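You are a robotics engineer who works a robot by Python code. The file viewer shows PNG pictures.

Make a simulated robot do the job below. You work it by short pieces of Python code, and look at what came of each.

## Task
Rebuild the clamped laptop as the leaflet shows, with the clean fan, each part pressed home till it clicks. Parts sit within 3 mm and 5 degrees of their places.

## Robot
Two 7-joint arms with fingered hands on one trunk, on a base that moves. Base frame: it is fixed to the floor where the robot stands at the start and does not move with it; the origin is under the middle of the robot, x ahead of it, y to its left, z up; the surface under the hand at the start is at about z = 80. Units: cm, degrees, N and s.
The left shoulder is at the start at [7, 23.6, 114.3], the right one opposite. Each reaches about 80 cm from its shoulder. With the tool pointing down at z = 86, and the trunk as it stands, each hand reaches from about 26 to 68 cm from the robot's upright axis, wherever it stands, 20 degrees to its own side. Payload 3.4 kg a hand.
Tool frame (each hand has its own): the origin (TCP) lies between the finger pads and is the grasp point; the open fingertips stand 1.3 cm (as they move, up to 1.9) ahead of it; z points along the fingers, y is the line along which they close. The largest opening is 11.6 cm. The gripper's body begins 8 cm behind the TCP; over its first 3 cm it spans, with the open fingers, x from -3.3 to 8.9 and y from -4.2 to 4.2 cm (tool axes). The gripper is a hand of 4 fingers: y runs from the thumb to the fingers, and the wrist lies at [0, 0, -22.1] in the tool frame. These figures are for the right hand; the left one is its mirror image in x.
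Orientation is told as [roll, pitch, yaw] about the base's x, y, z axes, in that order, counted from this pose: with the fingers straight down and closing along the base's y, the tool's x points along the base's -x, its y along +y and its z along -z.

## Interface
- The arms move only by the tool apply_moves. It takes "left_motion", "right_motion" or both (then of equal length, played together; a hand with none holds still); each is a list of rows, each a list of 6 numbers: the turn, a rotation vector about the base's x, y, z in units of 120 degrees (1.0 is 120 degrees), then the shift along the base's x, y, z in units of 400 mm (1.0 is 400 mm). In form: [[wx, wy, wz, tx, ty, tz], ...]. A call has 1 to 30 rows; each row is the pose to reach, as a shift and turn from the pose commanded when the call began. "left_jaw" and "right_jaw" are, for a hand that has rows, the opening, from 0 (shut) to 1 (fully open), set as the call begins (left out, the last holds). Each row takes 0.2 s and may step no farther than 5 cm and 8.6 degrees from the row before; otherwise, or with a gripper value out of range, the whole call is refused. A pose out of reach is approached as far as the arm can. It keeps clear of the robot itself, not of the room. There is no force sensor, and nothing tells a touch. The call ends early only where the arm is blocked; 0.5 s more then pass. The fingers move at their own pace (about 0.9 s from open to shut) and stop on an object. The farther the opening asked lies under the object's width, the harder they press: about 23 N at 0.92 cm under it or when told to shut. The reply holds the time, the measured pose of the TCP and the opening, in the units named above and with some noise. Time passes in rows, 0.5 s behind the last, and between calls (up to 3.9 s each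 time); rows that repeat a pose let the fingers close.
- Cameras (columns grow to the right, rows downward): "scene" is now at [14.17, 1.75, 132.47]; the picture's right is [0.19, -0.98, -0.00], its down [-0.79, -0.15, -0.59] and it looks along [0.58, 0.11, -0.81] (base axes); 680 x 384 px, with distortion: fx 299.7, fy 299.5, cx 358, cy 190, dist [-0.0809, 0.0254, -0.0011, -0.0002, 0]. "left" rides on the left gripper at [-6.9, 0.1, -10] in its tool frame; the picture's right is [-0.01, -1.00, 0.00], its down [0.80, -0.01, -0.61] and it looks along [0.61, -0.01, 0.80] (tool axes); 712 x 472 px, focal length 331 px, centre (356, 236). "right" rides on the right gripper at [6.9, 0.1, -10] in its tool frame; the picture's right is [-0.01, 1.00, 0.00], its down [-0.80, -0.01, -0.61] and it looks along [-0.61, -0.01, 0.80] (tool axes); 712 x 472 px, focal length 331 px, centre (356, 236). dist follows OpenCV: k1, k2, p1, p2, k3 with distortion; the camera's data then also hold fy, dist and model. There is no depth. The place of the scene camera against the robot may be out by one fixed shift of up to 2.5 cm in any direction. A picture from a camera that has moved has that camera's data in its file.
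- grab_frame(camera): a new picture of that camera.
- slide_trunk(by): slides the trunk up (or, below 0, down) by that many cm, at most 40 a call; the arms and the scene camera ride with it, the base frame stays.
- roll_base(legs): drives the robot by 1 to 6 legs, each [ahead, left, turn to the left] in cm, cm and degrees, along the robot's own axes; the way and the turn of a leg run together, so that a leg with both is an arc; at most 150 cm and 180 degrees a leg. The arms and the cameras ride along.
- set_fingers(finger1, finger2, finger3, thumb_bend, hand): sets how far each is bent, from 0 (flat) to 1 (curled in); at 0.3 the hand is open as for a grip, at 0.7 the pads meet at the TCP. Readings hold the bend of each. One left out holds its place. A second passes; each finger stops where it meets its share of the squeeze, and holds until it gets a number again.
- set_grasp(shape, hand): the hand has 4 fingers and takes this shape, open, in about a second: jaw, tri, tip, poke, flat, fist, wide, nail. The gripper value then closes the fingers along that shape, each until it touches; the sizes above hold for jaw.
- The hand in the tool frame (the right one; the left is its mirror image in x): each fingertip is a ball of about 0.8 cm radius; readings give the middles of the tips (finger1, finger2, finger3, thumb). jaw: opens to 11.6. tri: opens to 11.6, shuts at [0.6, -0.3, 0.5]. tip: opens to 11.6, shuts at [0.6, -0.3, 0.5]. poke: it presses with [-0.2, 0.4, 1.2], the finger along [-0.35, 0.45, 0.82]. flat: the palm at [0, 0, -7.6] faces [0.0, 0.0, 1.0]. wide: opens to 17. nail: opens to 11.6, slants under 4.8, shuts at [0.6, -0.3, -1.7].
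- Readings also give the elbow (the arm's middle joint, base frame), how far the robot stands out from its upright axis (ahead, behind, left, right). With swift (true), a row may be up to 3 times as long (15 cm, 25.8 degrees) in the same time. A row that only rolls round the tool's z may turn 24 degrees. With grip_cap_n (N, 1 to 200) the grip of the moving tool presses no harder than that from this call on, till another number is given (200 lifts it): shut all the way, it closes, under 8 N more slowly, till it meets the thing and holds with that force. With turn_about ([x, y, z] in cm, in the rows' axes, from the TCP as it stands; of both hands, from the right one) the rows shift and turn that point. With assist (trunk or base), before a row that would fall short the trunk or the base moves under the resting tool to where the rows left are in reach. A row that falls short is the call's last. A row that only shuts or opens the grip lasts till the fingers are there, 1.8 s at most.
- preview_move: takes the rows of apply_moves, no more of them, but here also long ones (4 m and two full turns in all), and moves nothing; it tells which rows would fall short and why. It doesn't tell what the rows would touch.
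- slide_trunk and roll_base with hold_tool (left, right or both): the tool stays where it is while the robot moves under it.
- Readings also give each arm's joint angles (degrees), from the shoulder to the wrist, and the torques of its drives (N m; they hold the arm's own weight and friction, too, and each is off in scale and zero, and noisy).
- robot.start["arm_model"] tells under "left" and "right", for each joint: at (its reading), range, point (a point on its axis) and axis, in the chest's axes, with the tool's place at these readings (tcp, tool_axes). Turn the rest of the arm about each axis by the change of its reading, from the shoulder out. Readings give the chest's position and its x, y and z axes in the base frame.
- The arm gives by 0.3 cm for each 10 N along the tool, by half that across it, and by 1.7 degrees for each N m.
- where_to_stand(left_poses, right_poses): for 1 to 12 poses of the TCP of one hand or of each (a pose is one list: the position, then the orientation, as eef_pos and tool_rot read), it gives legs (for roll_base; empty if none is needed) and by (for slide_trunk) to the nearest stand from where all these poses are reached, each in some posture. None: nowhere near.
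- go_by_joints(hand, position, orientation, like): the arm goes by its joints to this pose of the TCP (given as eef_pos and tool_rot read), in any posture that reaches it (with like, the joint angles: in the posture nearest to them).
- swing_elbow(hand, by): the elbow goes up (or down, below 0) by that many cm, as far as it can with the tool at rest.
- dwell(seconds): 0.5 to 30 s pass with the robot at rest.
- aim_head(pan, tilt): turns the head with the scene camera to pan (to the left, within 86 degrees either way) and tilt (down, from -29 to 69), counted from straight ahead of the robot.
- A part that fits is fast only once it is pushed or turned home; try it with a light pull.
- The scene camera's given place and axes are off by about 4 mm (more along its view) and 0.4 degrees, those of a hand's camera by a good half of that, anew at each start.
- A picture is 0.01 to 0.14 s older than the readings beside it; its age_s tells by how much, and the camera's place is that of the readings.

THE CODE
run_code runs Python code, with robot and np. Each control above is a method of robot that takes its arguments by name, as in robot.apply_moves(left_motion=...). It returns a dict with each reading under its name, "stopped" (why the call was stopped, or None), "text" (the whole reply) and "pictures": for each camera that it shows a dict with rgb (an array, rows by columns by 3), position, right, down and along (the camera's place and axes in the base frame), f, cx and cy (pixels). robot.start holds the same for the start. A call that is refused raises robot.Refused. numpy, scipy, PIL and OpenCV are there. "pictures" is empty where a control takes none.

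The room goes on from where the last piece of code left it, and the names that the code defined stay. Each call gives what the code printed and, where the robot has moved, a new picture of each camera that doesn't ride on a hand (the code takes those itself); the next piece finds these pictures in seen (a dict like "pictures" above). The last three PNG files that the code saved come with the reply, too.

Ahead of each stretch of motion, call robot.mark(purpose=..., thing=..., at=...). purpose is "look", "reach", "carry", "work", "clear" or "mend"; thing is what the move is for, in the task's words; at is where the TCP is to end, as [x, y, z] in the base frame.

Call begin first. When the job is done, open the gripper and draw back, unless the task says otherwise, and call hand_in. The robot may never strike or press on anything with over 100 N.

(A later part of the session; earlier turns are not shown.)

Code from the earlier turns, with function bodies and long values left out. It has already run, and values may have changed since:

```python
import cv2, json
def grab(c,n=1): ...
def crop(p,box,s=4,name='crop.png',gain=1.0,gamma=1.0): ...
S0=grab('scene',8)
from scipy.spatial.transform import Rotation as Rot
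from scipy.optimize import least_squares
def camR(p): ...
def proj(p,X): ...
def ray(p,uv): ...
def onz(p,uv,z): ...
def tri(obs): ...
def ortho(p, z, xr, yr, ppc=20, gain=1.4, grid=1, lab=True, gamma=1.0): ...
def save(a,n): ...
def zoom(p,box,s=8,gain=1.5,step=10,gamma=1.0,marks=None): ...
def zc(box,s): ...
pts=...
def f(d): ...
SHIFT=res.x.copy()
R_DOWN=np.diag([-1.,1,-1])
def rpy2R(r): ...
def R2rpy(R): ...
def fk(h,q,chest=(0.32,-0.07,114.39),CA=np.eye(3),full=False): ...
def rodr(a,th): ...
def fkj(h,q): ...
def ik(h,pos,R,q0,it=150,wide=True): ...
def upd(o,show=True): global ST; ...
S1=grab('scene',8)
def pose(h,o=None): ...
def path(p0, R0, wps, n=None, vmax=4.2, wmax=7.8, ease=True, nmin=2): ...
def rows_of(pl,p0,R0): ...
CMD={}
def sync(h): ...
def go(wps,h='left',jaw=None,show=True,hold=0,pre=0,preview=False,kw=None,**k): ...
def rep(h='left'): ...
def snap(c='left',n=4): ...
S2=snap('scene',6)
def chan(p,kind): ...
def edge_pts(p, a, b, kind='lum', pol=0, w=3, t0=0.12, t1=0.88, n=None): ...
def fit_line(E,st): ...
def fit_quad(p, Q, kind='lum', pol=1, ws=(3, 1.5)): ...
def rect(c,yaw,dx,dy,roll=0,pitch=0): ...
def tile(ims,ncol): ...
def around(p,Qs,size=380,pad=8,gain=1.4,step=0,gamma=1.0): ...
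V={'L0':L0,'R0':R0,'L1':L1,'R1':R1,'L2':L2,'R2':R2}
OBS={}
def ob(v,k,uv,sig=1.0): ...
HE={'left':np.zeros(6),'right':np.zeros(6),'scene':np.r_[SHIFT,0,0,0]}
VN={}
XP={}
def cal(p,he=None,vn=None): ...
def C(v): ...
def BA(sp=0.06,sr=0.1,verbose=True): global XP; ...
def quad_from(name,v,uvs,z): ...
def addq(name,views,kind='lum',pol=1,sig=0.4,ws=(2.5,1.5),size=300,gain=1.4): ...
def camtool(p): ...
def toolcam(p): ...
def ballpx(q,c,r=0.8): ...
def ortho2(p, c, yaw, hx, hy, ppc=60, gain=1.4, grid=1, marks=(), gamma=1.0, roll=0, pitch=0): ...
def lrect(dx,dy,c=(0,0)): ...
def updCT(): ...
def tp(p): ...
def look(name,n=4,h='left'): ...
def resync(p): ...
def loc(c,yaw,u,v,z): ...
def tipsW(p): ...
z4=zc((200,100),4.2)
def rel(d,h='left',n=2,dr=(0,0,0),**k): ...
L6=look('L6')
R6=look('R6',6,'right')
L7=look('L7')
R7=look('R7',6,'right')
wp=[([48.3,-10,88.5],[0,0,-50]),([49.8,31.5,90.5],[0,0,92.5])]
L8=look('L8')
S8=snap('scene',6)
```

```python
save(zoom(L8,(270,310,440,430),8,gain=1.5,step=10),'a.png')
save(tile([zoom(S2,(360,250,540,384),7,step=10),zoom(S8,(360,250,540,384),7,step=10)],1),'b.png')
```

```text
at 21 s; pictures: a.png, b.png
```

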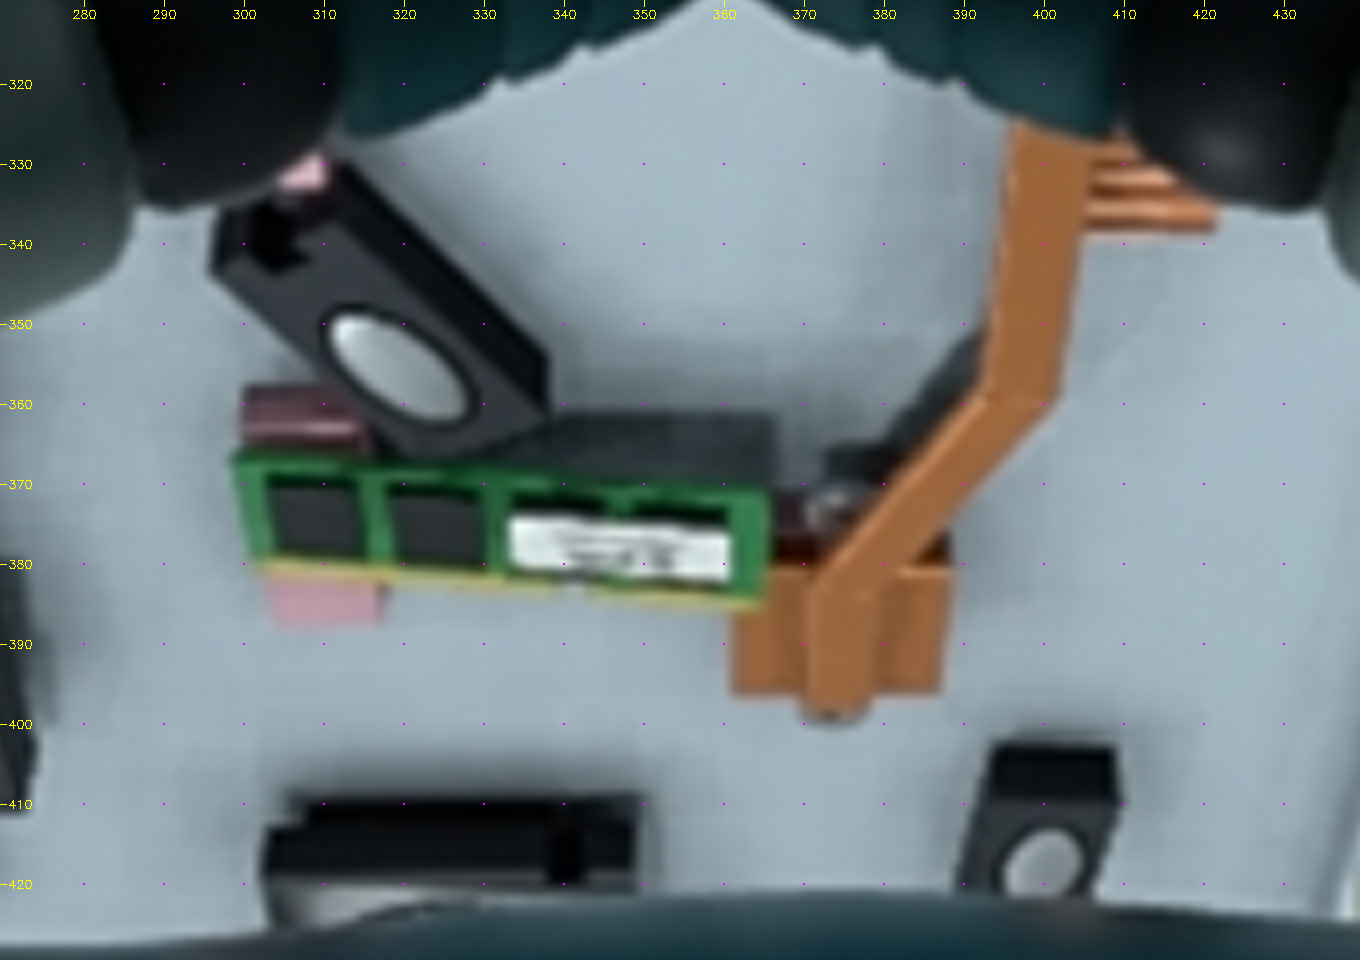

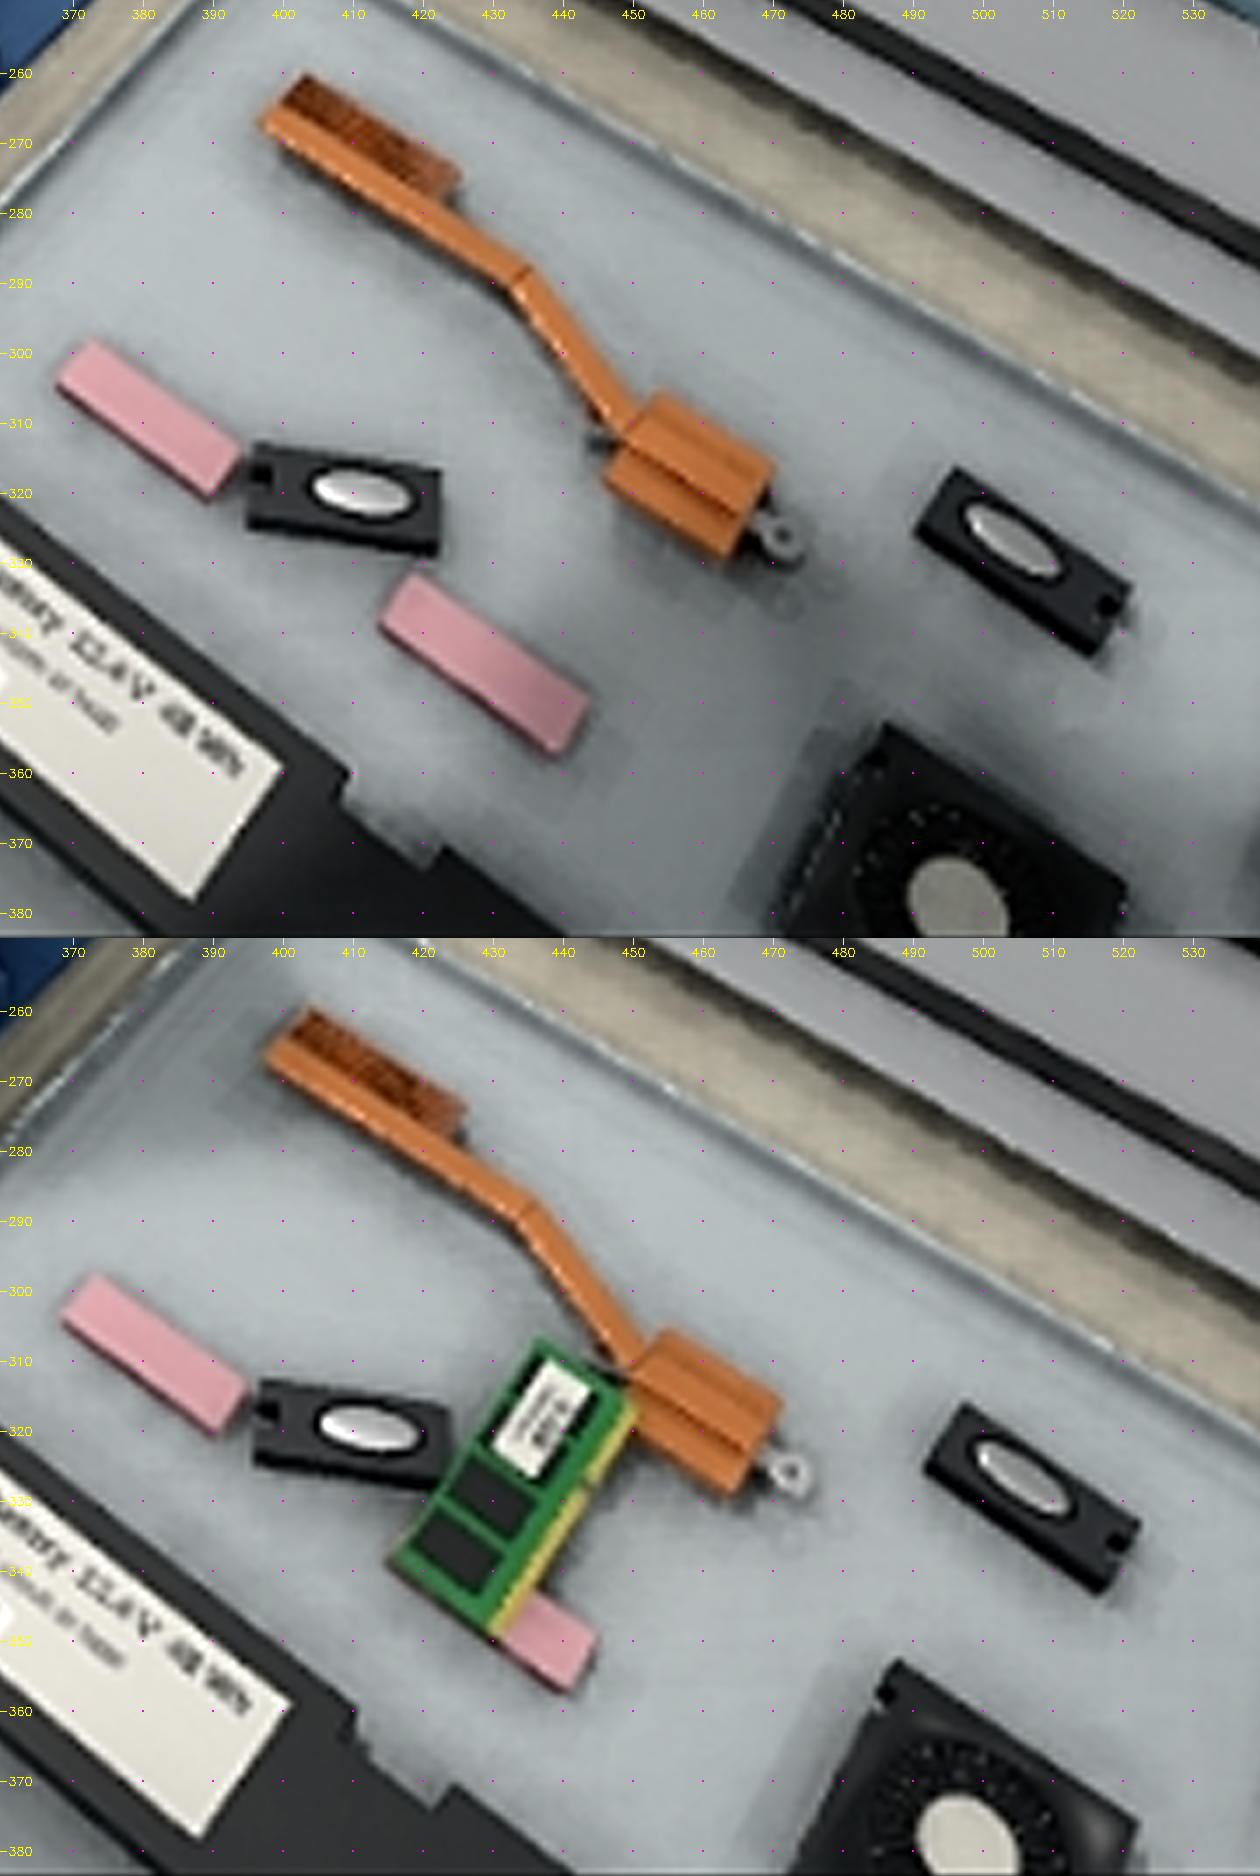

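```python
V['S0']=S0; V['S1']=S1; HE['scene']=np.r_[SHIFT,0,0,0]
ims=addq('bedA',['L8'],'red',ws=(5,2,1.5))+addq('bedB',['L8'],'red',ws=(5,2,1.5))
z8=zc((270,310),8); s8=zc((360,250),7)
ob('L8','spkA',z8(401,369),1); ob('L8','spkB',z8(1044,866),1)
ob('S8','spkA',s8(369,1428-938),.7); ob('S8','spkB',s8(1024,1478-938),.7); ob('S8','ear',s8(790,1472-938),.7); ob('S8','hub',s8(967,1837-938),.7)
for k in pts: 
    if not k.startswith('ram1'): ob('S0',k,pts[k][2],.7)
for i,(a,b) in enumerate([((511,513),(544,1358)),((509,568),(592,1387)),((730,582),(0,0))]): pass
BA(sp=0.04,sr=0.06)
ims+=addq('batl',['S8','S1'])+addq('bedA',['S0','S1'],'red')+addq('bedB',['S0','S1'],'red')+addq('bedS',['S0','S1','S8'],'red')
save(tile(ims,5),'a.png')
```

```text
left [-0.17 -0.19  0.14 -0.01  0.01  0.02] +- [0.06 0.1  0.12 0.09 0.1  0.08]
right [-0.04 -0.13 -0.4  -0.   -0.05  0.05] +- [0.12 0.13 0.13 0.16 0.16 0.1 ]
scene [ 0.5   0.34 -1.23  0.06 -0.01  0.03] +- [0.44 0.47 0.45 0.35 0.34 0.27]
L0 32 [-0.04  0.02  0.    0.03  0.06  0.  ] rms 0.22 worst r2c [-0.8 -0.1]
L1 21 [ 0.01 -0.03 -0.04 -0.05 -0.05 -0.03] rms 0.29 worst dhub [-0.8  1.1]
L2 18 [ 0.04 -0.01 -0.    0.01 -0.03  0.02] rms 0.26 worst spkA [0.9 0.1]
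L3 6 [ 0.04  0.02  0.02  0.02 -0.01 -0.02] rms 0.17 worst hub [-0.5 -0.1]
L4 8 [-0.03 -0.   -0.01 -0.01  0.01  0.01] rms 0.1 worst r1p0 [0.2 0.2]
L8 10 [ 0.02  0.02  0.02  0.01 -0.01  0.01] rms 0.11 worst spkB [-0.1 -0.3]
R0 22 [-0.04  0.02 -0.01  0.04  0.06  0.  ] rms 0.18 worst ear [0.4 0. ]
R1 3 [ 0.03 -0.03 -0.   -0.05 -0.04 -0.01] rms 0.99 worst dhub [-1.3  1.9]
R2 12 [-0.01 -0.02 -0.01 -0.03  0.01  0.03] rms 0.68 worst r1c [-2.2 -0.5]
R4 10 [ 0.    0.02  0.03  0.06  0.01 -0.01] rms 0.33 worst r1p3 [0.5 1. ]
S0 13 [-0.01 -0.01 -0.18 -0.04  0.11 -0.01] rms 0.27 worst plateFR [-0.3  0.6]
S8 4 [ 0.05  0.03  0.09  0.06 -0.06  0.02] rms 0.38 worst hub [0.1 0.7]
bedS S0 a must be a positive integer unless no samples are taken
bedS S1 a must be a positive integer unless no samples are taken
bedS S8 a must be a positive integer unless no samples are taken
at 21 s; pictures: a.png
```

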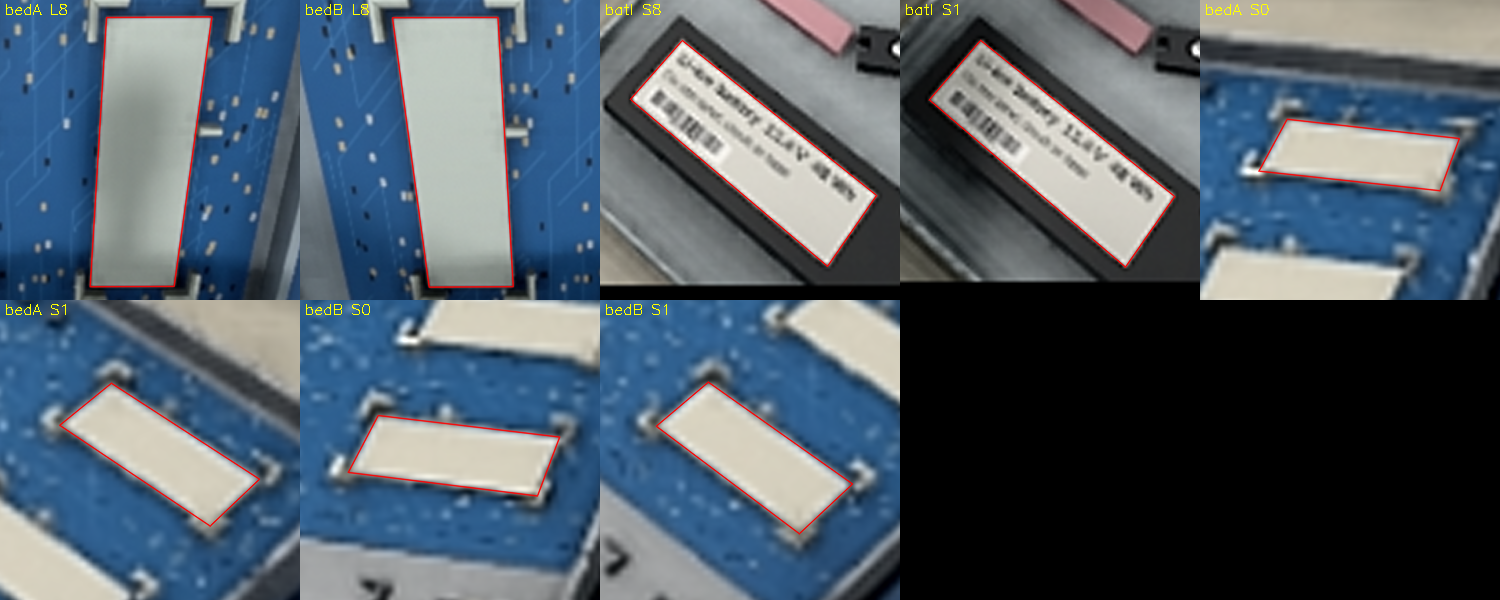

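```python
quad_from('bedS','L0',[OBS[('L0',f'bedS{i}')][0] for i in range(4)],82.3)
ims=addq('bedS',['S0','S1','S8'],'red',sig=.6)
for k in list(OBS):
    if k[0] in('S0','S1') and k[1].startswith('bed'): OBS[k]=(OBS[k][0],.7)
del OBS[('R2','r1c')]
BA(sp=0.04,sr=0.06)
def rectinfo(n):
    X=np.array([XP[f'{n}{i}'] for i in range(4)]); d=X[0]-X[1]+X[3]-X[2]
    print(n,'c',X.mean(0).round(3),'yaw',(np.degrees(np.arctan2(d[1],d[0]))-90).round(2),'sides',np.linalg.norm(X-np.roll(X,1,0),axis=1).round(2),'z',X[:,2].round(2)); return X
for n in ('bedA','bedB','bedS','batl'): rectinfo(n)
Xp=np.array([XP[f'r1p{i}'] for i in range(4)]); Xm=np.array([XP[f'r1m{i}'] for i in range(4)])
d=Xp[3]-Xp[0]+Xp[2]-Xp[1]; ya=np.degrees(np.arctan2(d[1],d[0]))-90; Rz=Rot.from_euler('z',ya,degrees=True).as_matrix()
print(((Xp-Xp.mean(0))@Rz).round(2),((Xm-Xp.mean(0))@Rz).round(2),Xp.mean(0))
```

```text
left [-0.17 -0.17  0.15 -0.04  0.    0.02] +- [0.05 0.1  0.12 0.09 0.09 0.07]
right [-0.03 -0.12 -0.4  -0.01 -0.05  0.06] +- [0.11 0.13 0.13 0.16 0.16 0.1 ]
scene [ 0.69  0.46 -1.12  0.23 -0.02  0.04] +- [0.35 0.29 0.34 0.29 0.23 0.21]
L0 36 [-0.04  0.02  0.    0.03  0.06 -0.  ] rms 0.21 worst r2c [-0.8 -0.1]
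L1 21 [ 0.   -0.03 -0.04 -0.05 -0.04 -0.03] rms 0.29 worst dhub [-0.8  1.1]
L2 18 [ 0.04 -0.01 -0.01 -0.   -0.03  0.03] rms 0.25 worst spkA [0.8 0.2]
L3 6 [ 0.04  0.01  0.02  0.02 -0.01 -0.02] rms 0.18 worst hub [-0.5 -0. ]
L4 8 [-0.03 -0.   -0.01 -0.01  0.01  0.  ] rms 0.1 worst r1p0 [0.2 0.2]
L8 10 [ 0.02  0.02  0.03  0.01 -0.02  0.01] rms 0.1 worst spkB [-0.2 -0.2]
R0 22 [-0.05  0.02 -0.01  0.04  0.07 -0.  ] rms 0.18 worst p5_FL [ 0.3 -0.4]
R1 3 [ 0.03 -0.03 -0.   -0.05 -0.04 -0.01] rms 0.97 worst dhub [-1.3  1.8]
R2 11 [-0.01 -0.02 -0.01 -0.03  0.    0.03] rms 0.51 worst dhub [ 1.7 -0.1]
R4 10 [ 0.    0.02  0.03  0.06  0.01 -0.01] rms 0.33 worst r1p3 [0.5 1. ]
S0 25 [-0.13 -0.14 -0.08 -0.    0.12  0.02] rms 0.24 worst plateFR [-0.3  0.6]
S1 16 [ 0.1   0.11  0.02 -0.05 -0.01  0.  ] rms 0.14 worst batl3 [-0.3  0.1]
S8 12 [ 0.09  0.06 -0.02  0.02 -0.01 -0.02] rms 0.29 worst hub [-0.  1.]
bedA c [52.576 33.698 82.099] yaw 2.73 sides [2.45 6.63 2.45 6.63] z [82.09 82.09 82.08 82.14]
bedB c [46.675 33.421 82.118] yaw 2.6 sides [2.42 6.61 2.46 6.63] z [82.14 82.09 82.06 82.19]
bedS c [44.792 45.494 82.063] yaw 2.79 sides [1.84 7.5  1.89 7.49] z [82.04 82.06 82.1  82.05]
batl c [38.225 11.727 81.947] yaw 2.72 sides [ 3.73 11.17  3.68 11.15] z [81.97 81.94 81.96 81.92]
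[[ 1.51 -3.52  0.02]
 [-1.51 -3.52 -0.05]
 [-1.54  3.5   0.02]
 [ 1.54  3.54  0.01]] [[ 1.04 -3.09  0.31]
 [-0.21 -3.08  0.28]
 [-0.22 -0.19  0.28]
 [ 1.03 -0.23  0.33]] [ 48.46830482 -15.03936056  80.22265136]
at 21 s; pictures: none, as the robot has not moved
```

```python
def T_of(x): return Rot.from_euler('xyz',x[3:6],degrees=True).as_matrix(),np.array(x[:3])
def xf(x,P): R,t=T_of(x); return np.asarray(P,float)@R.T+t
def poly_segs(P,kind,pol,sides=None,t=(.1,.9)):
    # P ordered FL,FR,NR,NL (clockwise seen from above); pol +1: inside brighter
    P=np.array(P,float); n=len(P)
    return [(P[i],P[(i+1)%n],kind,-pol,t) for i in (sides if sides is not None else range(n))]
def r3(x0,x1,y0,y1,z): return np.array([[x1,y1,z],[x1,y0,z],[x0,y0,z],[x0,y1,z]],float)
def finger_mask(p):
    if '_fm' not in p:
        a=cv2.GaussianBlur(p['rgb'].astype(np.float32),(0,0),0.8); r,g,b=a[...,0],a[...,1],a[...,2]
        m=(g>1.55*r+2)&(b>0.92*g)&(b<1.3*g)
        m=cv2.morphologyEx(m.astype(np.uint8),cv2.MORPH_OPEN,np.ones((5,5),np.uint8))
        p['_fm']=cv2.dilate(m,np.ones((7,7),np.uint8))>0
    return p['_fm']
def fitpose(segs,cams,x0,sig=(5,5,5,20,20,20),ws=(4,2.5,1.5,1.2),xp=None,verbose=True,minst=2.0):
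    x=np.array(x0,float); xp=np.array(x0 if xp is None else xp,float); sig=np.array(sig,float)
    for w in ws:
        D=[]
        for p in cams:
            for sg in (segs(p) if callable(segs) else segs):
                A,B,kind,pol,t=sg
                a,b=proj(p,xf(x,[A,B]))
                if np.linalg.norm(a-b)<3 or np.abs([a,b]).max()>3000: continue
                E,st=edge_pts(p,a,b,kind,pol,w,t[0],t[1])
                ok=st>minst
                if p['name']!='scene' and len(E): ok&=~finger_mask(p)[np.round(E[:,1]).astype(int),np.round(E[:,0]).astype(int)]
                if ok.sum()>1: D.append((p,np.array([A,B]),E[ok]))
        def f(y):
            e=[]
            for p,AB,E in D:
                a,b=proj(p,xf(y,AB)); d=(b-a)/np.linalg.norm(b-a); r=(E-a)@np.array([d[1],-d[0]])
                s=max(.4,w/4); e.append(np.sign(r)*np.sqrt(np.log1p((r/s)**2))*min(1,np.sqrt(12/len(r))))
            return np.r_[np.concatenate(e),(y-xp)/sig]
        res=least_squares(f,x,x_scale=[.1]*3+[1]*3); x=res.x
    if verbose:
        sd=np.sqrt(np.diag(np.linalg.inv(res.jac.T@res.jac))); print('pose',x.round(3),'sd',sd.round(3),'n',len(res.fun),'rms',res.fun.std().round(2))
    return x
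def pnp(P,obs,x0,sig=(5,5,5,30,30,30)):
    # obs: list of (cam, index, uv)
    x0=np.array(x0,float)
    res=least_squares(lambda y:np.r_[np.concatenate([proj(p,xf(y,P[i]))-uv for p,i,uv in obs]),(y-x0)/np.array(sig)],x0)
    print('pnp',res.x.round(2),'rms',res.fun[:-6].std().round(2)); return res.x
RAM_P=r3(-1.5,1.5,-3.48,3.48,0); RAM_L=r3(-.22,1.03,-3.05,-.2,.25)
RAM_S=poly_segs(RAM_P,'blue',-1)+poly_segs(RAM_L,'lum',1)
def show(cams,polys,size=700,gain=1.5,pad=15,name='a.png',ncol=2,gamma=1.0):
    save(tile([around(p,[proj(p,P) for P in polys],size,pad,gain,gamma=gamma) for p in cams],ncol),name)
xa=fitpose(RAM_S,[C('L4'),C('L3'),C('R4')],[48.47,-15.04,80.3,0,0,21.3])
s8=zc((360,250),7)
x=pnp(RAM_P,[(C('L8'),0,z8(231,458)),(C('L8'),1,z8(773,493)),(C('L8'),2,z8(765,612)),(C('L8'),3,z8(252,571)),(C('S8'),0,s8(387,1558-938)),(C('S8'),1,s8(541,1338-938)),(C('S8'),2,s8(642,1408-938)),(C('S8'),3,s8(497,1638-938))],[48.5,4.5,81,0,0,92])
xr=fitpose(RAM_S,[C('L8'),C('S8')],x,ws=(2,1.5,1.2))
save(tile([around(p,[proj(p,xf(y,P)) for P in (RAM_P,RAM_L)],700,12) for p,y in ((C('L4'),xa),(C('R4'),xa),(C('L8'),xr),(C('S8'),xr))],2),'a.png')
```

```text
pose [ 48.467 -15.061  80.275   0.632  -0.671  21.892] sd [0.003 0.007 0.009 0.104 0.298 0.092] n 511 rms 0.45
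pnp [48.43  5.17 81.34 -4.45 -1.56 91.9 ] rms 0.24
pose [48.408  5.078 81.313 -6.19  -7.447 94.684] sd [0.013 0.015 0.012 0.353 0.39  0.453] n 157 rms 0.57
at 21 s; pictures: a.png
```

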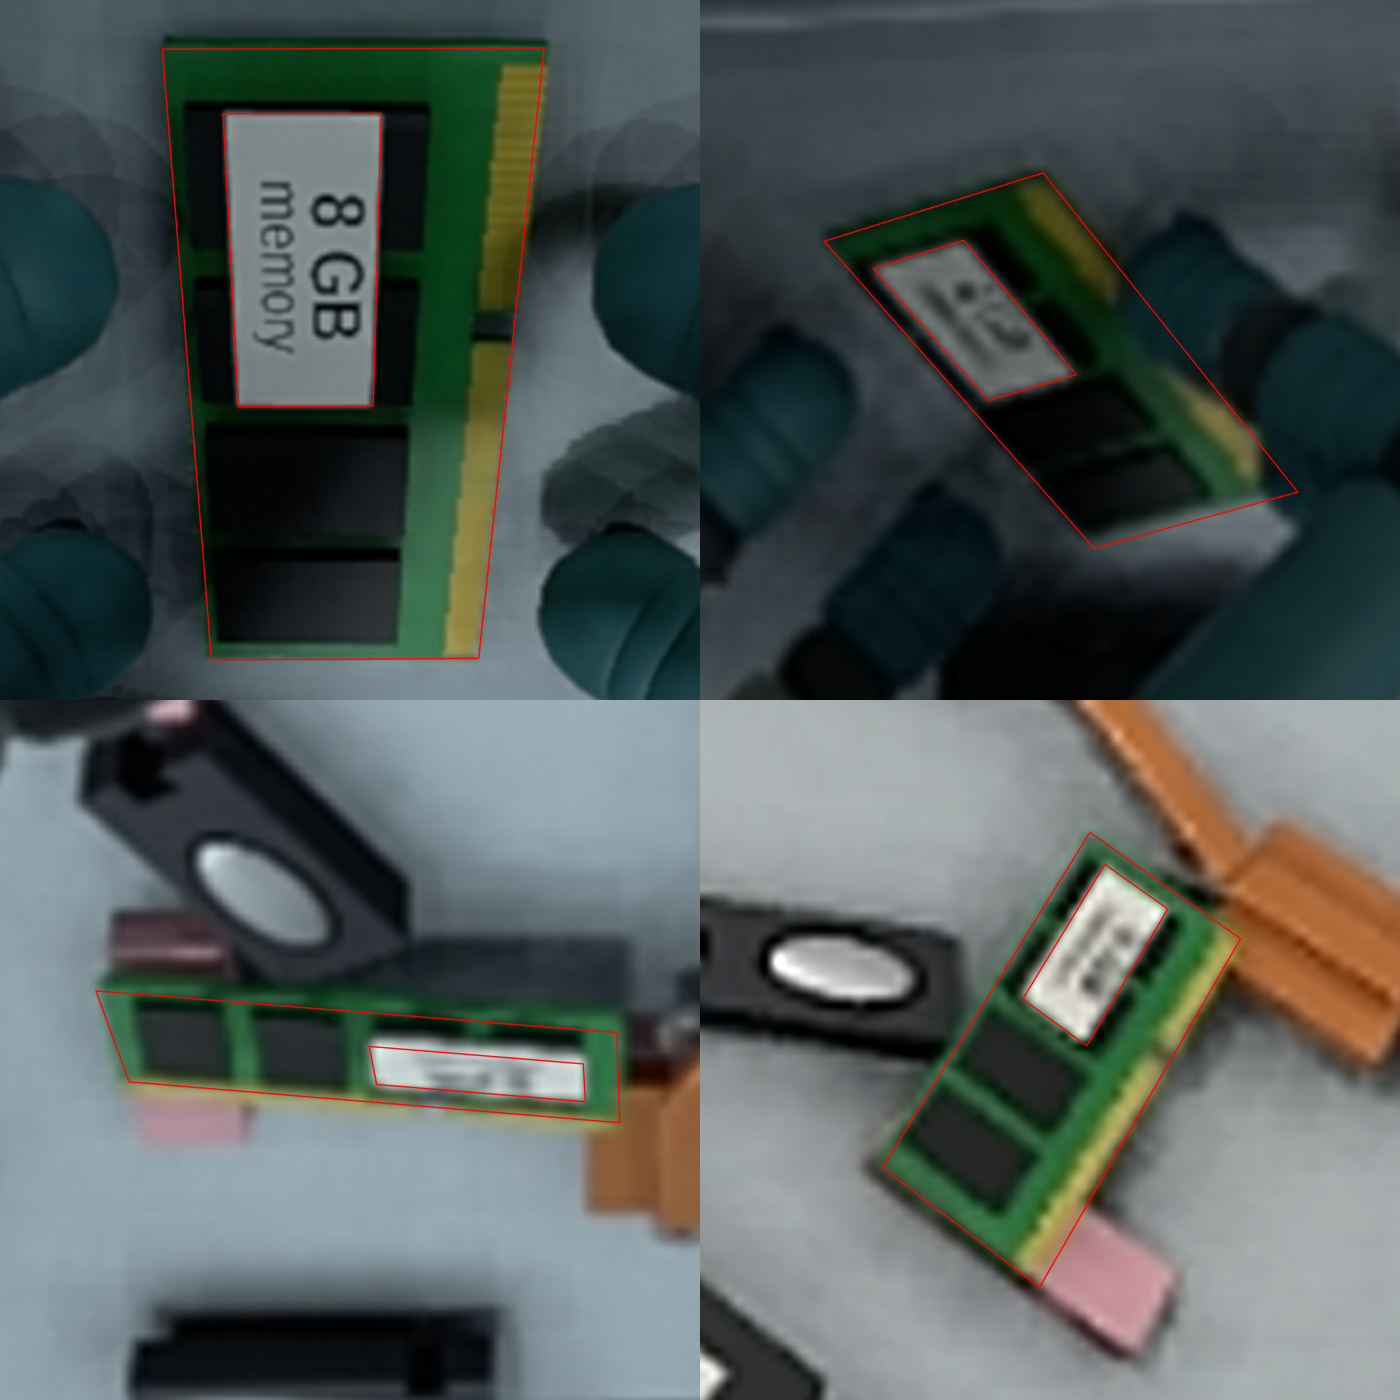

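```python
def dbg(segs,p,x,w=2,size=700,gain=1.5):
    M=[]
    for A,B,kind,pol,t in segs:
        a,b=proj(p,xf(x,[A,B])); E,st=edge_pts(p,a,b,kind,pol,w,*t); M+=list(E[st>2])
    return around(p,M,size,12,gain)
save(tile([dbg(RAM_S,C('L8'),x),dbg(RAM_S,C('S8'),x),around(C('L8'),[proj(C('L8'),xf(x,P)) for P in (RAM_P,RAM_L)],700,12)],2),'a.png')
```

```text
at 21 s; pictures: a.png
```

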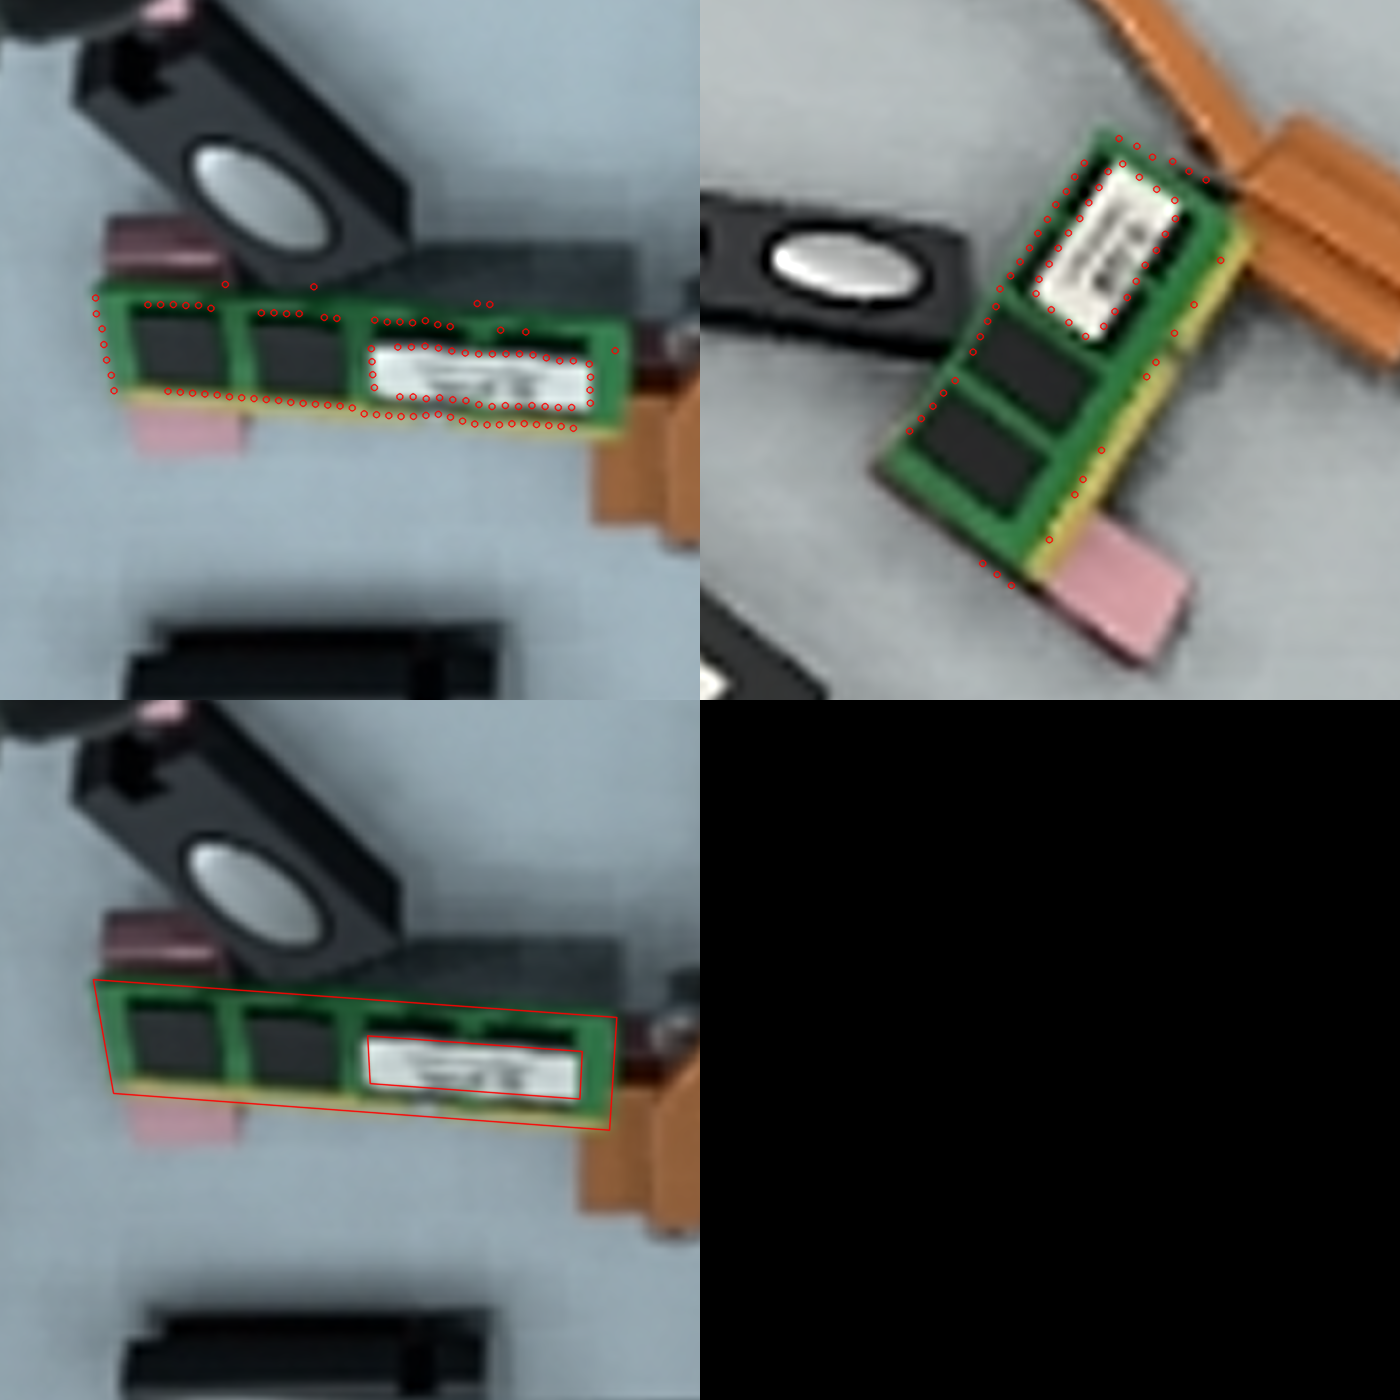

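```python
xr=x.copy()
def in_tool(p):
    # camera expressed in a level copy of the tool frame: x = tool -x, y = tool y, z up
    q=toolcam(p); q['position']=R_DOWN@q['position']
    for k in ('right','down','along'): q[k]=R_DOWN@q[k]
    return q
RAM_P=r3(-1.5,1.5,-3.5,3.48,0)
CH=[r3(-.6,1.33,a,b,.24) for a,b in ((-3.0,-1.72),(-1.42,-.15),(.15,1.42),(1.72,3.0))]
RAM_S=poly_segs(RAM_P,'blue',-1,[0,2,3])+poly_segs(RAM_L,'lum',1)
ims=[]
for nm in ('L4','L5','L6','L7'):
    q=in_tool(V[nm]); x0=np.array([0,0,.5 if nm=='L4' else .7,0,0,90.])
    lab=fit_quad(q,{'L4':[z4(721,218),z4(543,217),z4(558,550),z4(711,550)],'L5':[z4(704,240),z4(521,239),z4(538,573),z4(694,574)],'L6':[z4(728,245),z4(543,244),z4(558,580),z4(717,582)],'L7':[z4(716,241),z4(531,238),z4(548,574),z4(704,577)]}[nm])
    y=pnp(RAM_L,[(q,2,lab[0]),(q,1,lab[1]),(q,0,lab[2]),(q,3,lab[3])],x0,(1,1,1,2,2,5))
    y=fitpose(RAM_S,[q],y,ws=(3,2,1.5))
    print(nm,'tips in RAM frame',((V[nm]['tips']@R_DOWN-y[:3])@T_of(y)[0]).round(2).tolist())
    ims.append(zoom(q,(260,120,460,320),3.6,2.2,0,marks=[proj(q,xf(y,P)) for P in [RAM_P,RAM_L]]+[ballpx(q,c@R_DOWN) for c in V[nm]['tips']],gamma=.8))
save(tile(ims,2),'a.png')
```

```text
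pnp [ 0.01  0.    0.41  0.34 -0.1  90.06] rms 0.09
pose [ 0.02  -0.     0.415  0.246 -0.181 90.156] sd [0.012 0.003 0.017 0.153 0.383 0.106] n 338 rms 0.25
L4 tips in RAM frame [[2.7, -1.84, 1.03], [2.72, 1.94, 1.03], [-2.67, 1.87, 1.09], [-2.68, -1.82, 1.11]]
pnp [-0.04  0.14  0.64  0.32 -0.04 90.09] rms 0.08
pose [-0.042  0.137  0.648  0.543  0.172 90.128] sd [0.012 0.004 0.017 0.156 0.396 0.111] n 335 rms 0.28
L5 tips in RAM frame [[2.52, -2.0, 0.94], [2.53, 1.82, 0.88], [-2.74, 1.89, 0.96], [-2.75, -1.91, 0.97]]
pnp [ 0.01 -0.04  0.81  0.36  0.24 90.37] rms 0.12
pose [ 0.001 -0.038  0.798  0.631 -0.453 90.436] sd [0.011 0.004 0.015 0.135 0.367 0.105] n 210 rms 0.33
L6 tips in RAM frame [[1.84, -1.95, 0.99], [1.87, 1.97, 0.83], [-1.89, 1.91, 0.92], [-1.77, -1.88, 0.92]]
pnp [-0.01  0.06  0.7   0.3   1.07 89.83] rms 0.29
pose [ 0.021  0.055  0.753 -0.133  2.246 89.94 ] sd [0.01  0.003 0.014 0.185 0.411 0.095] n 186 rms 0.34
L7 tips in RAM frame [[1.72, -1.93, 1.09], [1.58, 1.87, 1.08], [-1.87, 1.97, 0.98], [-1.81, -1.81, 0.87]]
at 21 s; pictures: a.png
```

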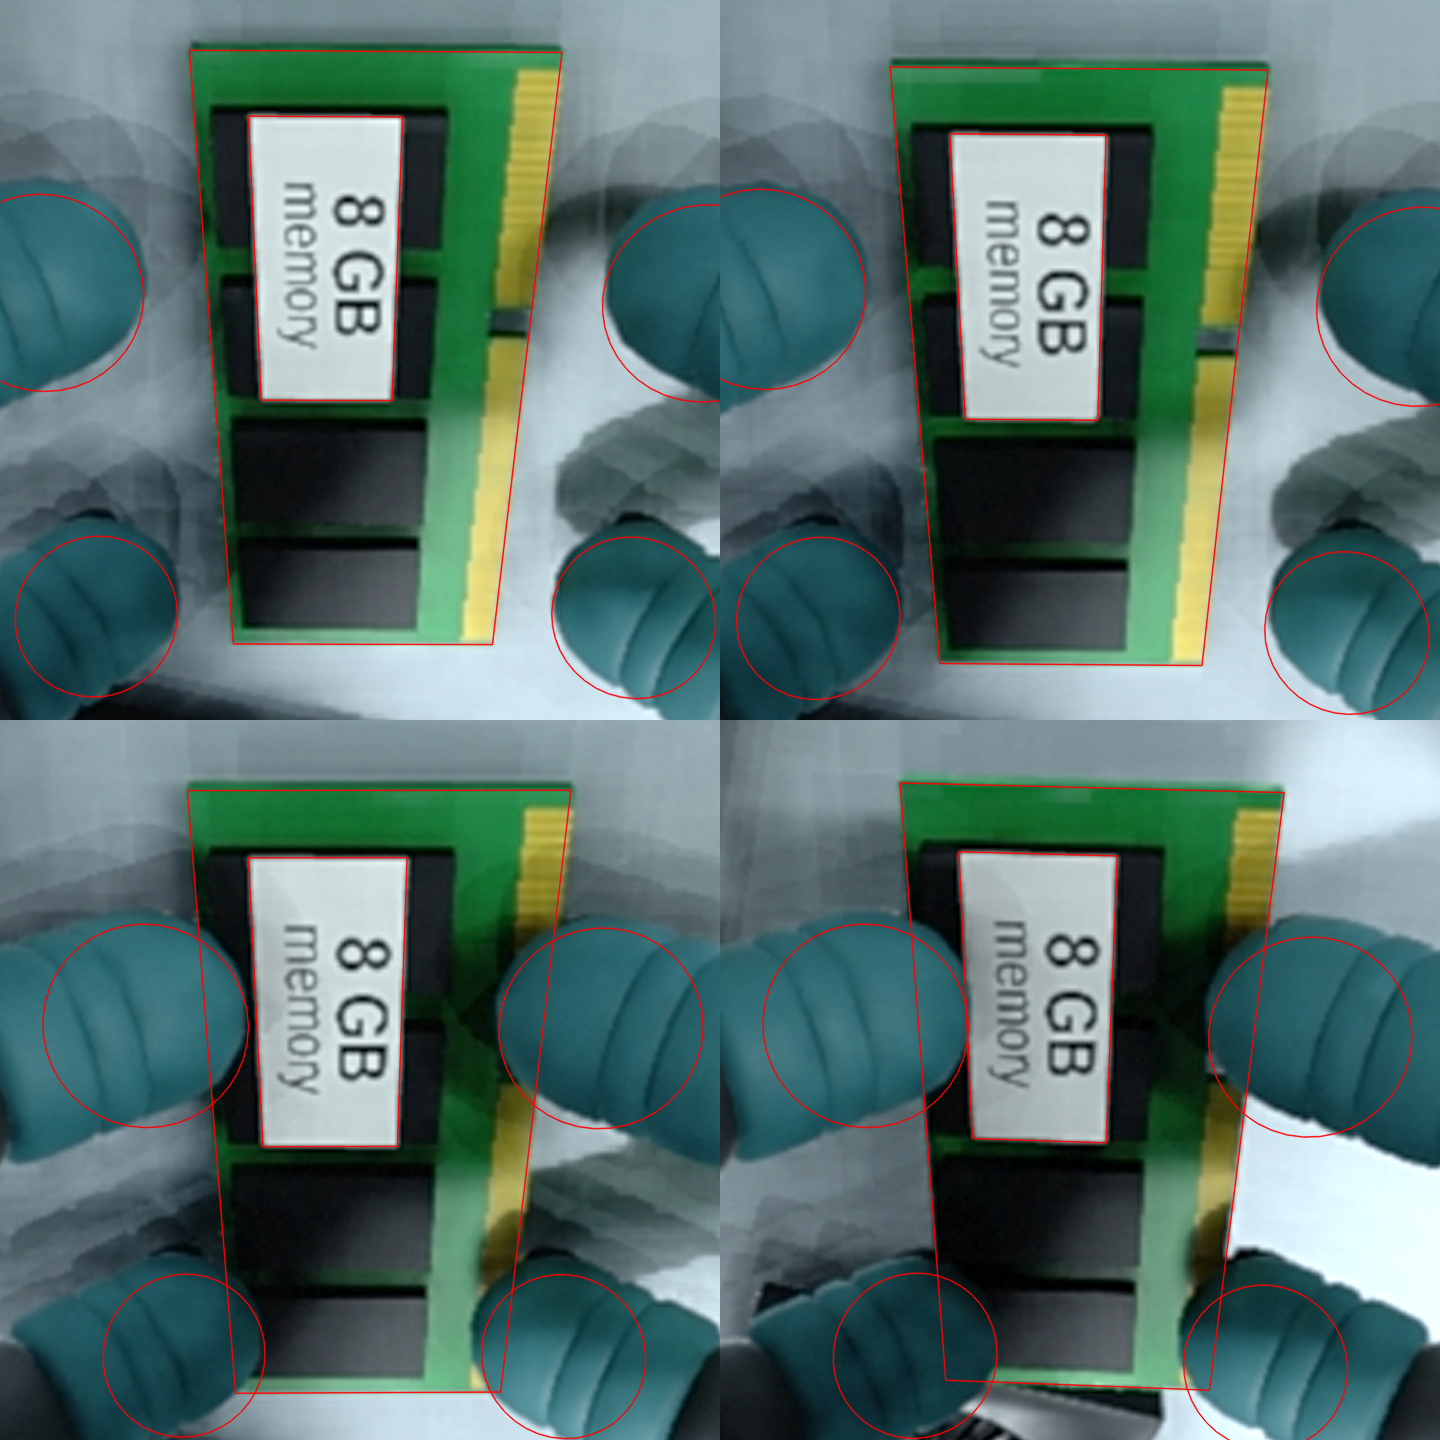

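```python
def tool_for(xw,xh):
    # world pose of the part, its pose in the level tool frame -> TCP position and rpy
    Rw,tw=T_of(xw); Rh,th=T_of(xh); Rl=Rw@Rh.T
    return tw-Rl@th, Rot.from_matrix(Rl).as_euler('xyz',degrees=True)
xw=xr.copy(); xw[4]=0
g,gr=tool_for(xw,[0.8,0,1.0,0,0,90]); print(g,gr)
resync(L8)
robot.mark(purpose='mend',thing='memory module',at=list(g))
go([([48.5,17,89],[0,-2,40]),(g+[-.3,0,4.5],gr)],jaw=0.30)
L9=look('L9')
save(zoom(L9,(160,20,560,340),3.6,gain=1.6,step=20),'a.png')
```

```text
[47.71220884  5.14899947 80.28440437] [-0.         -4.45198726  1.90204019]
t 24.3 stop None | pos [47.4, 5.23, 84.8] [0.3, -4.3, 2.2] err [-0.01  0.08  0.02] w 3.49 
   q [96.7, 43.2, -112.1, 125.6, -101.0, 72.8, -4.1] tau [8.06, 1.04, 5.84, 1.58, 0.04, -0.18, -0.28] 
   bend [0.62, 0.62, 0.62, 0.48] tips [[-1.97, 2.51, -1.67], [1.93, 2.45, -1.69], [1.93, -2.48, -1.61], [-1.84, -2.47, -1.67]]
L9 cam-derived tcp [47.42  5.29 84.66] [ 0.34 -4.46  2.25] cmd [47.41  5.15 84.78] [-0.   -4.45  1.9 ]
at 24 s; pictures: scene, a.png
```

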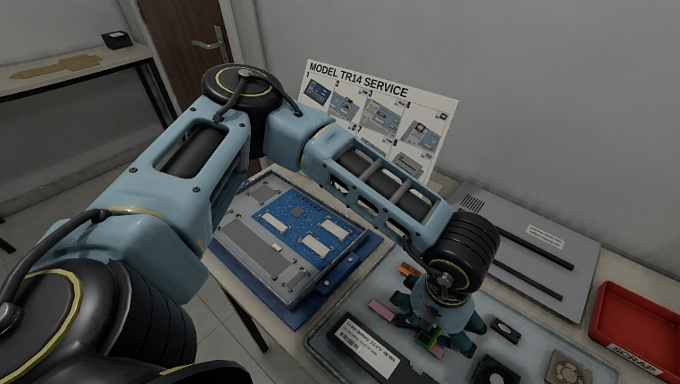

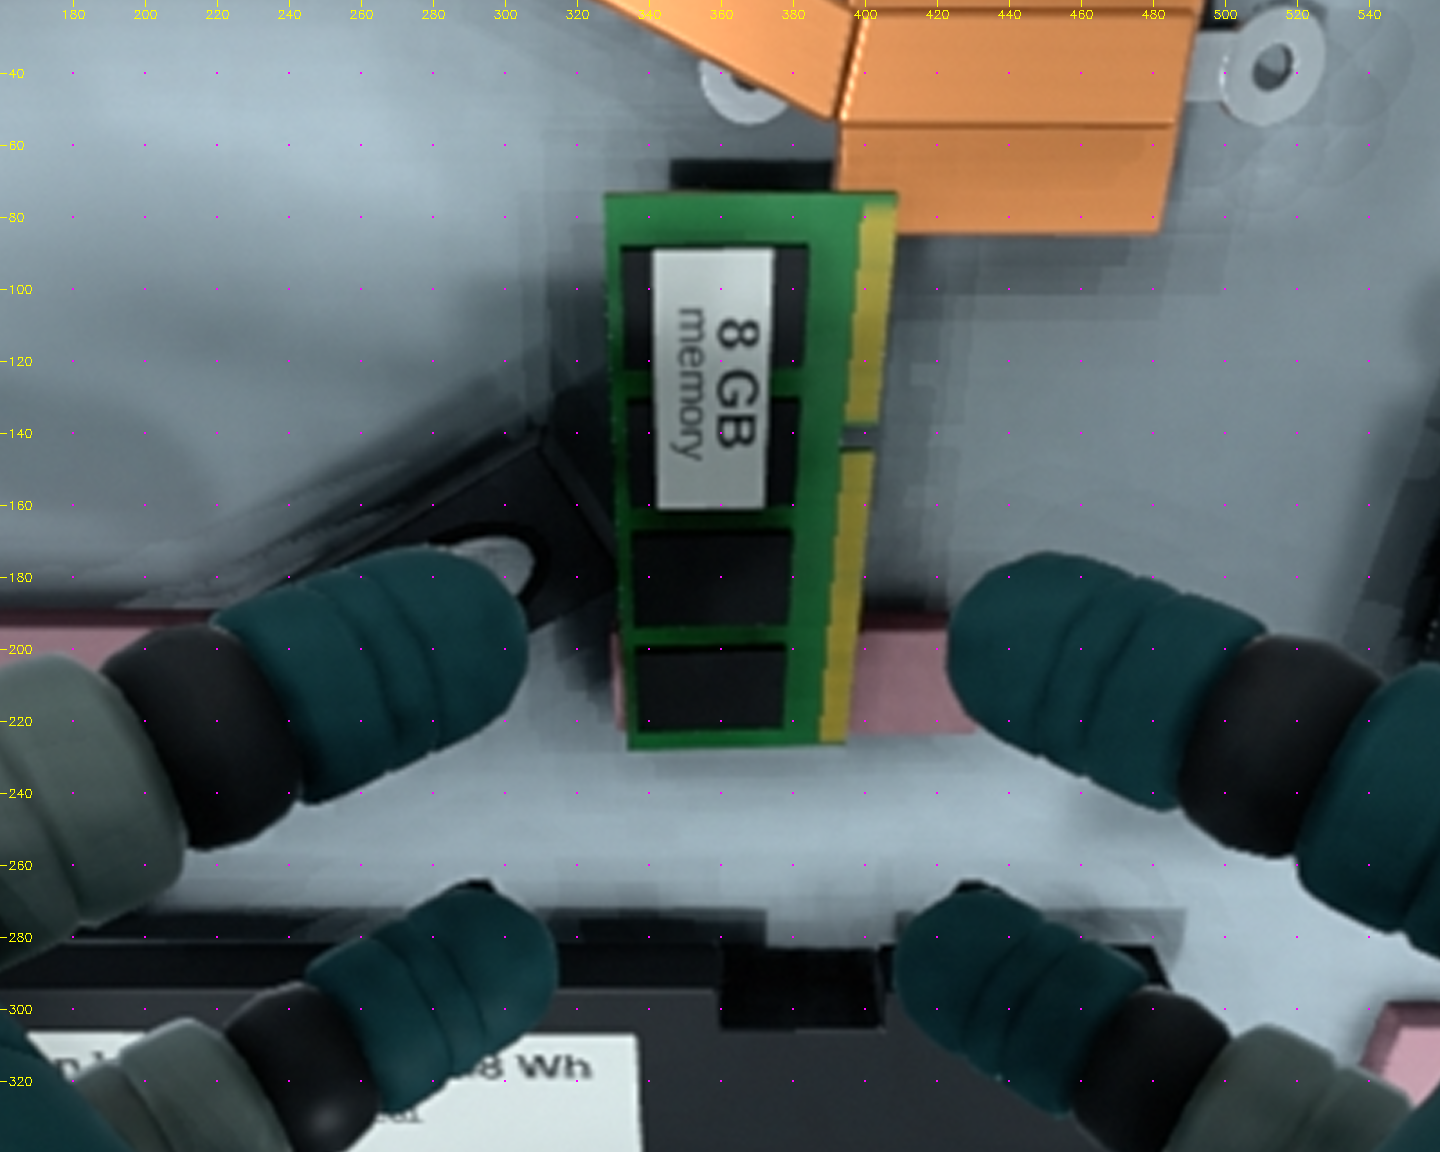

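```python
z9=zc((160,20),3.6)
ob('L9','ear',z9(1273,68),.6); ob('L9','batl1',z9(637,1036),.6)
ims=addq('batl',[]); 
for i,(a,b,c) in enumerate([((628,750),(231,458),(387,1558)),((604,196),(773,493),(541,1338)),((897,195),(765,612),(642,1408)),((846,745),(252,571),(497,1638))]):
    ob('L9',f'rf{i}',z9(*a),.5); ob('L8',f'rf{i}',z8(*b),.7); ob('S8',f'rf{i}',s8(c[0],c[1]-938),.8)
BA(sp=0.05,sr=0.06,verbose=False); print(VN['L9'],HE['left']); rectinfo('rf')
xr2=fitpose(RAM_S,[C('L9')],pnp(RAM_P,[(C('L9'),i,OBS[('L9',f'rf{i}')][0]) for i in range(4)],xr,(.3,.3,.3,2,2,2)),ws=(2,1.5,1.2))
mk=[lrect(7,3)]+[np.array([b*1.9-.75,a*2.48,.65]) for a in(-1,1) for b in (-1,1)]+[np.array([b*1.9-.75,a*1.85,.55]) for a in(-1,1) for b in (-1,1)]
save(tile([ortho2(C(v),[xr2[0],xr2[1],81.2],xr2[5]-90,5,5.5,62,marks=mk,gain=g,gamma=.8) for v,g in (('L9',1.6),('L0',1.4),('R0',1.9),('L1',1.2))],2),'a.png')
```

```text
[-0.0533958   0.00083492  0.01717665  0.00171502  0.02603962 -0.00052713] [-0.18707105 -0.09887677  0.14899081 -0.11889249 -0.02142288 -0.00550745]
rf c [48.46   5.161 81.33 ] yaw -267.44 sides [3.01 6.97 2.98 6.98] z [81.1  81.67 81.61 80.95]
pnp [48.44  5.16 81.28 -4.79 -2.13 92.73] rms 0.14
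pose [48.417  5.18  81.251 -4.461 -5.85  92.52 ] sd [0.011 0.004 0.031 0.278 0.599 0.137] n 252 rms 0.35
at 24 s; pictures: a.png
```

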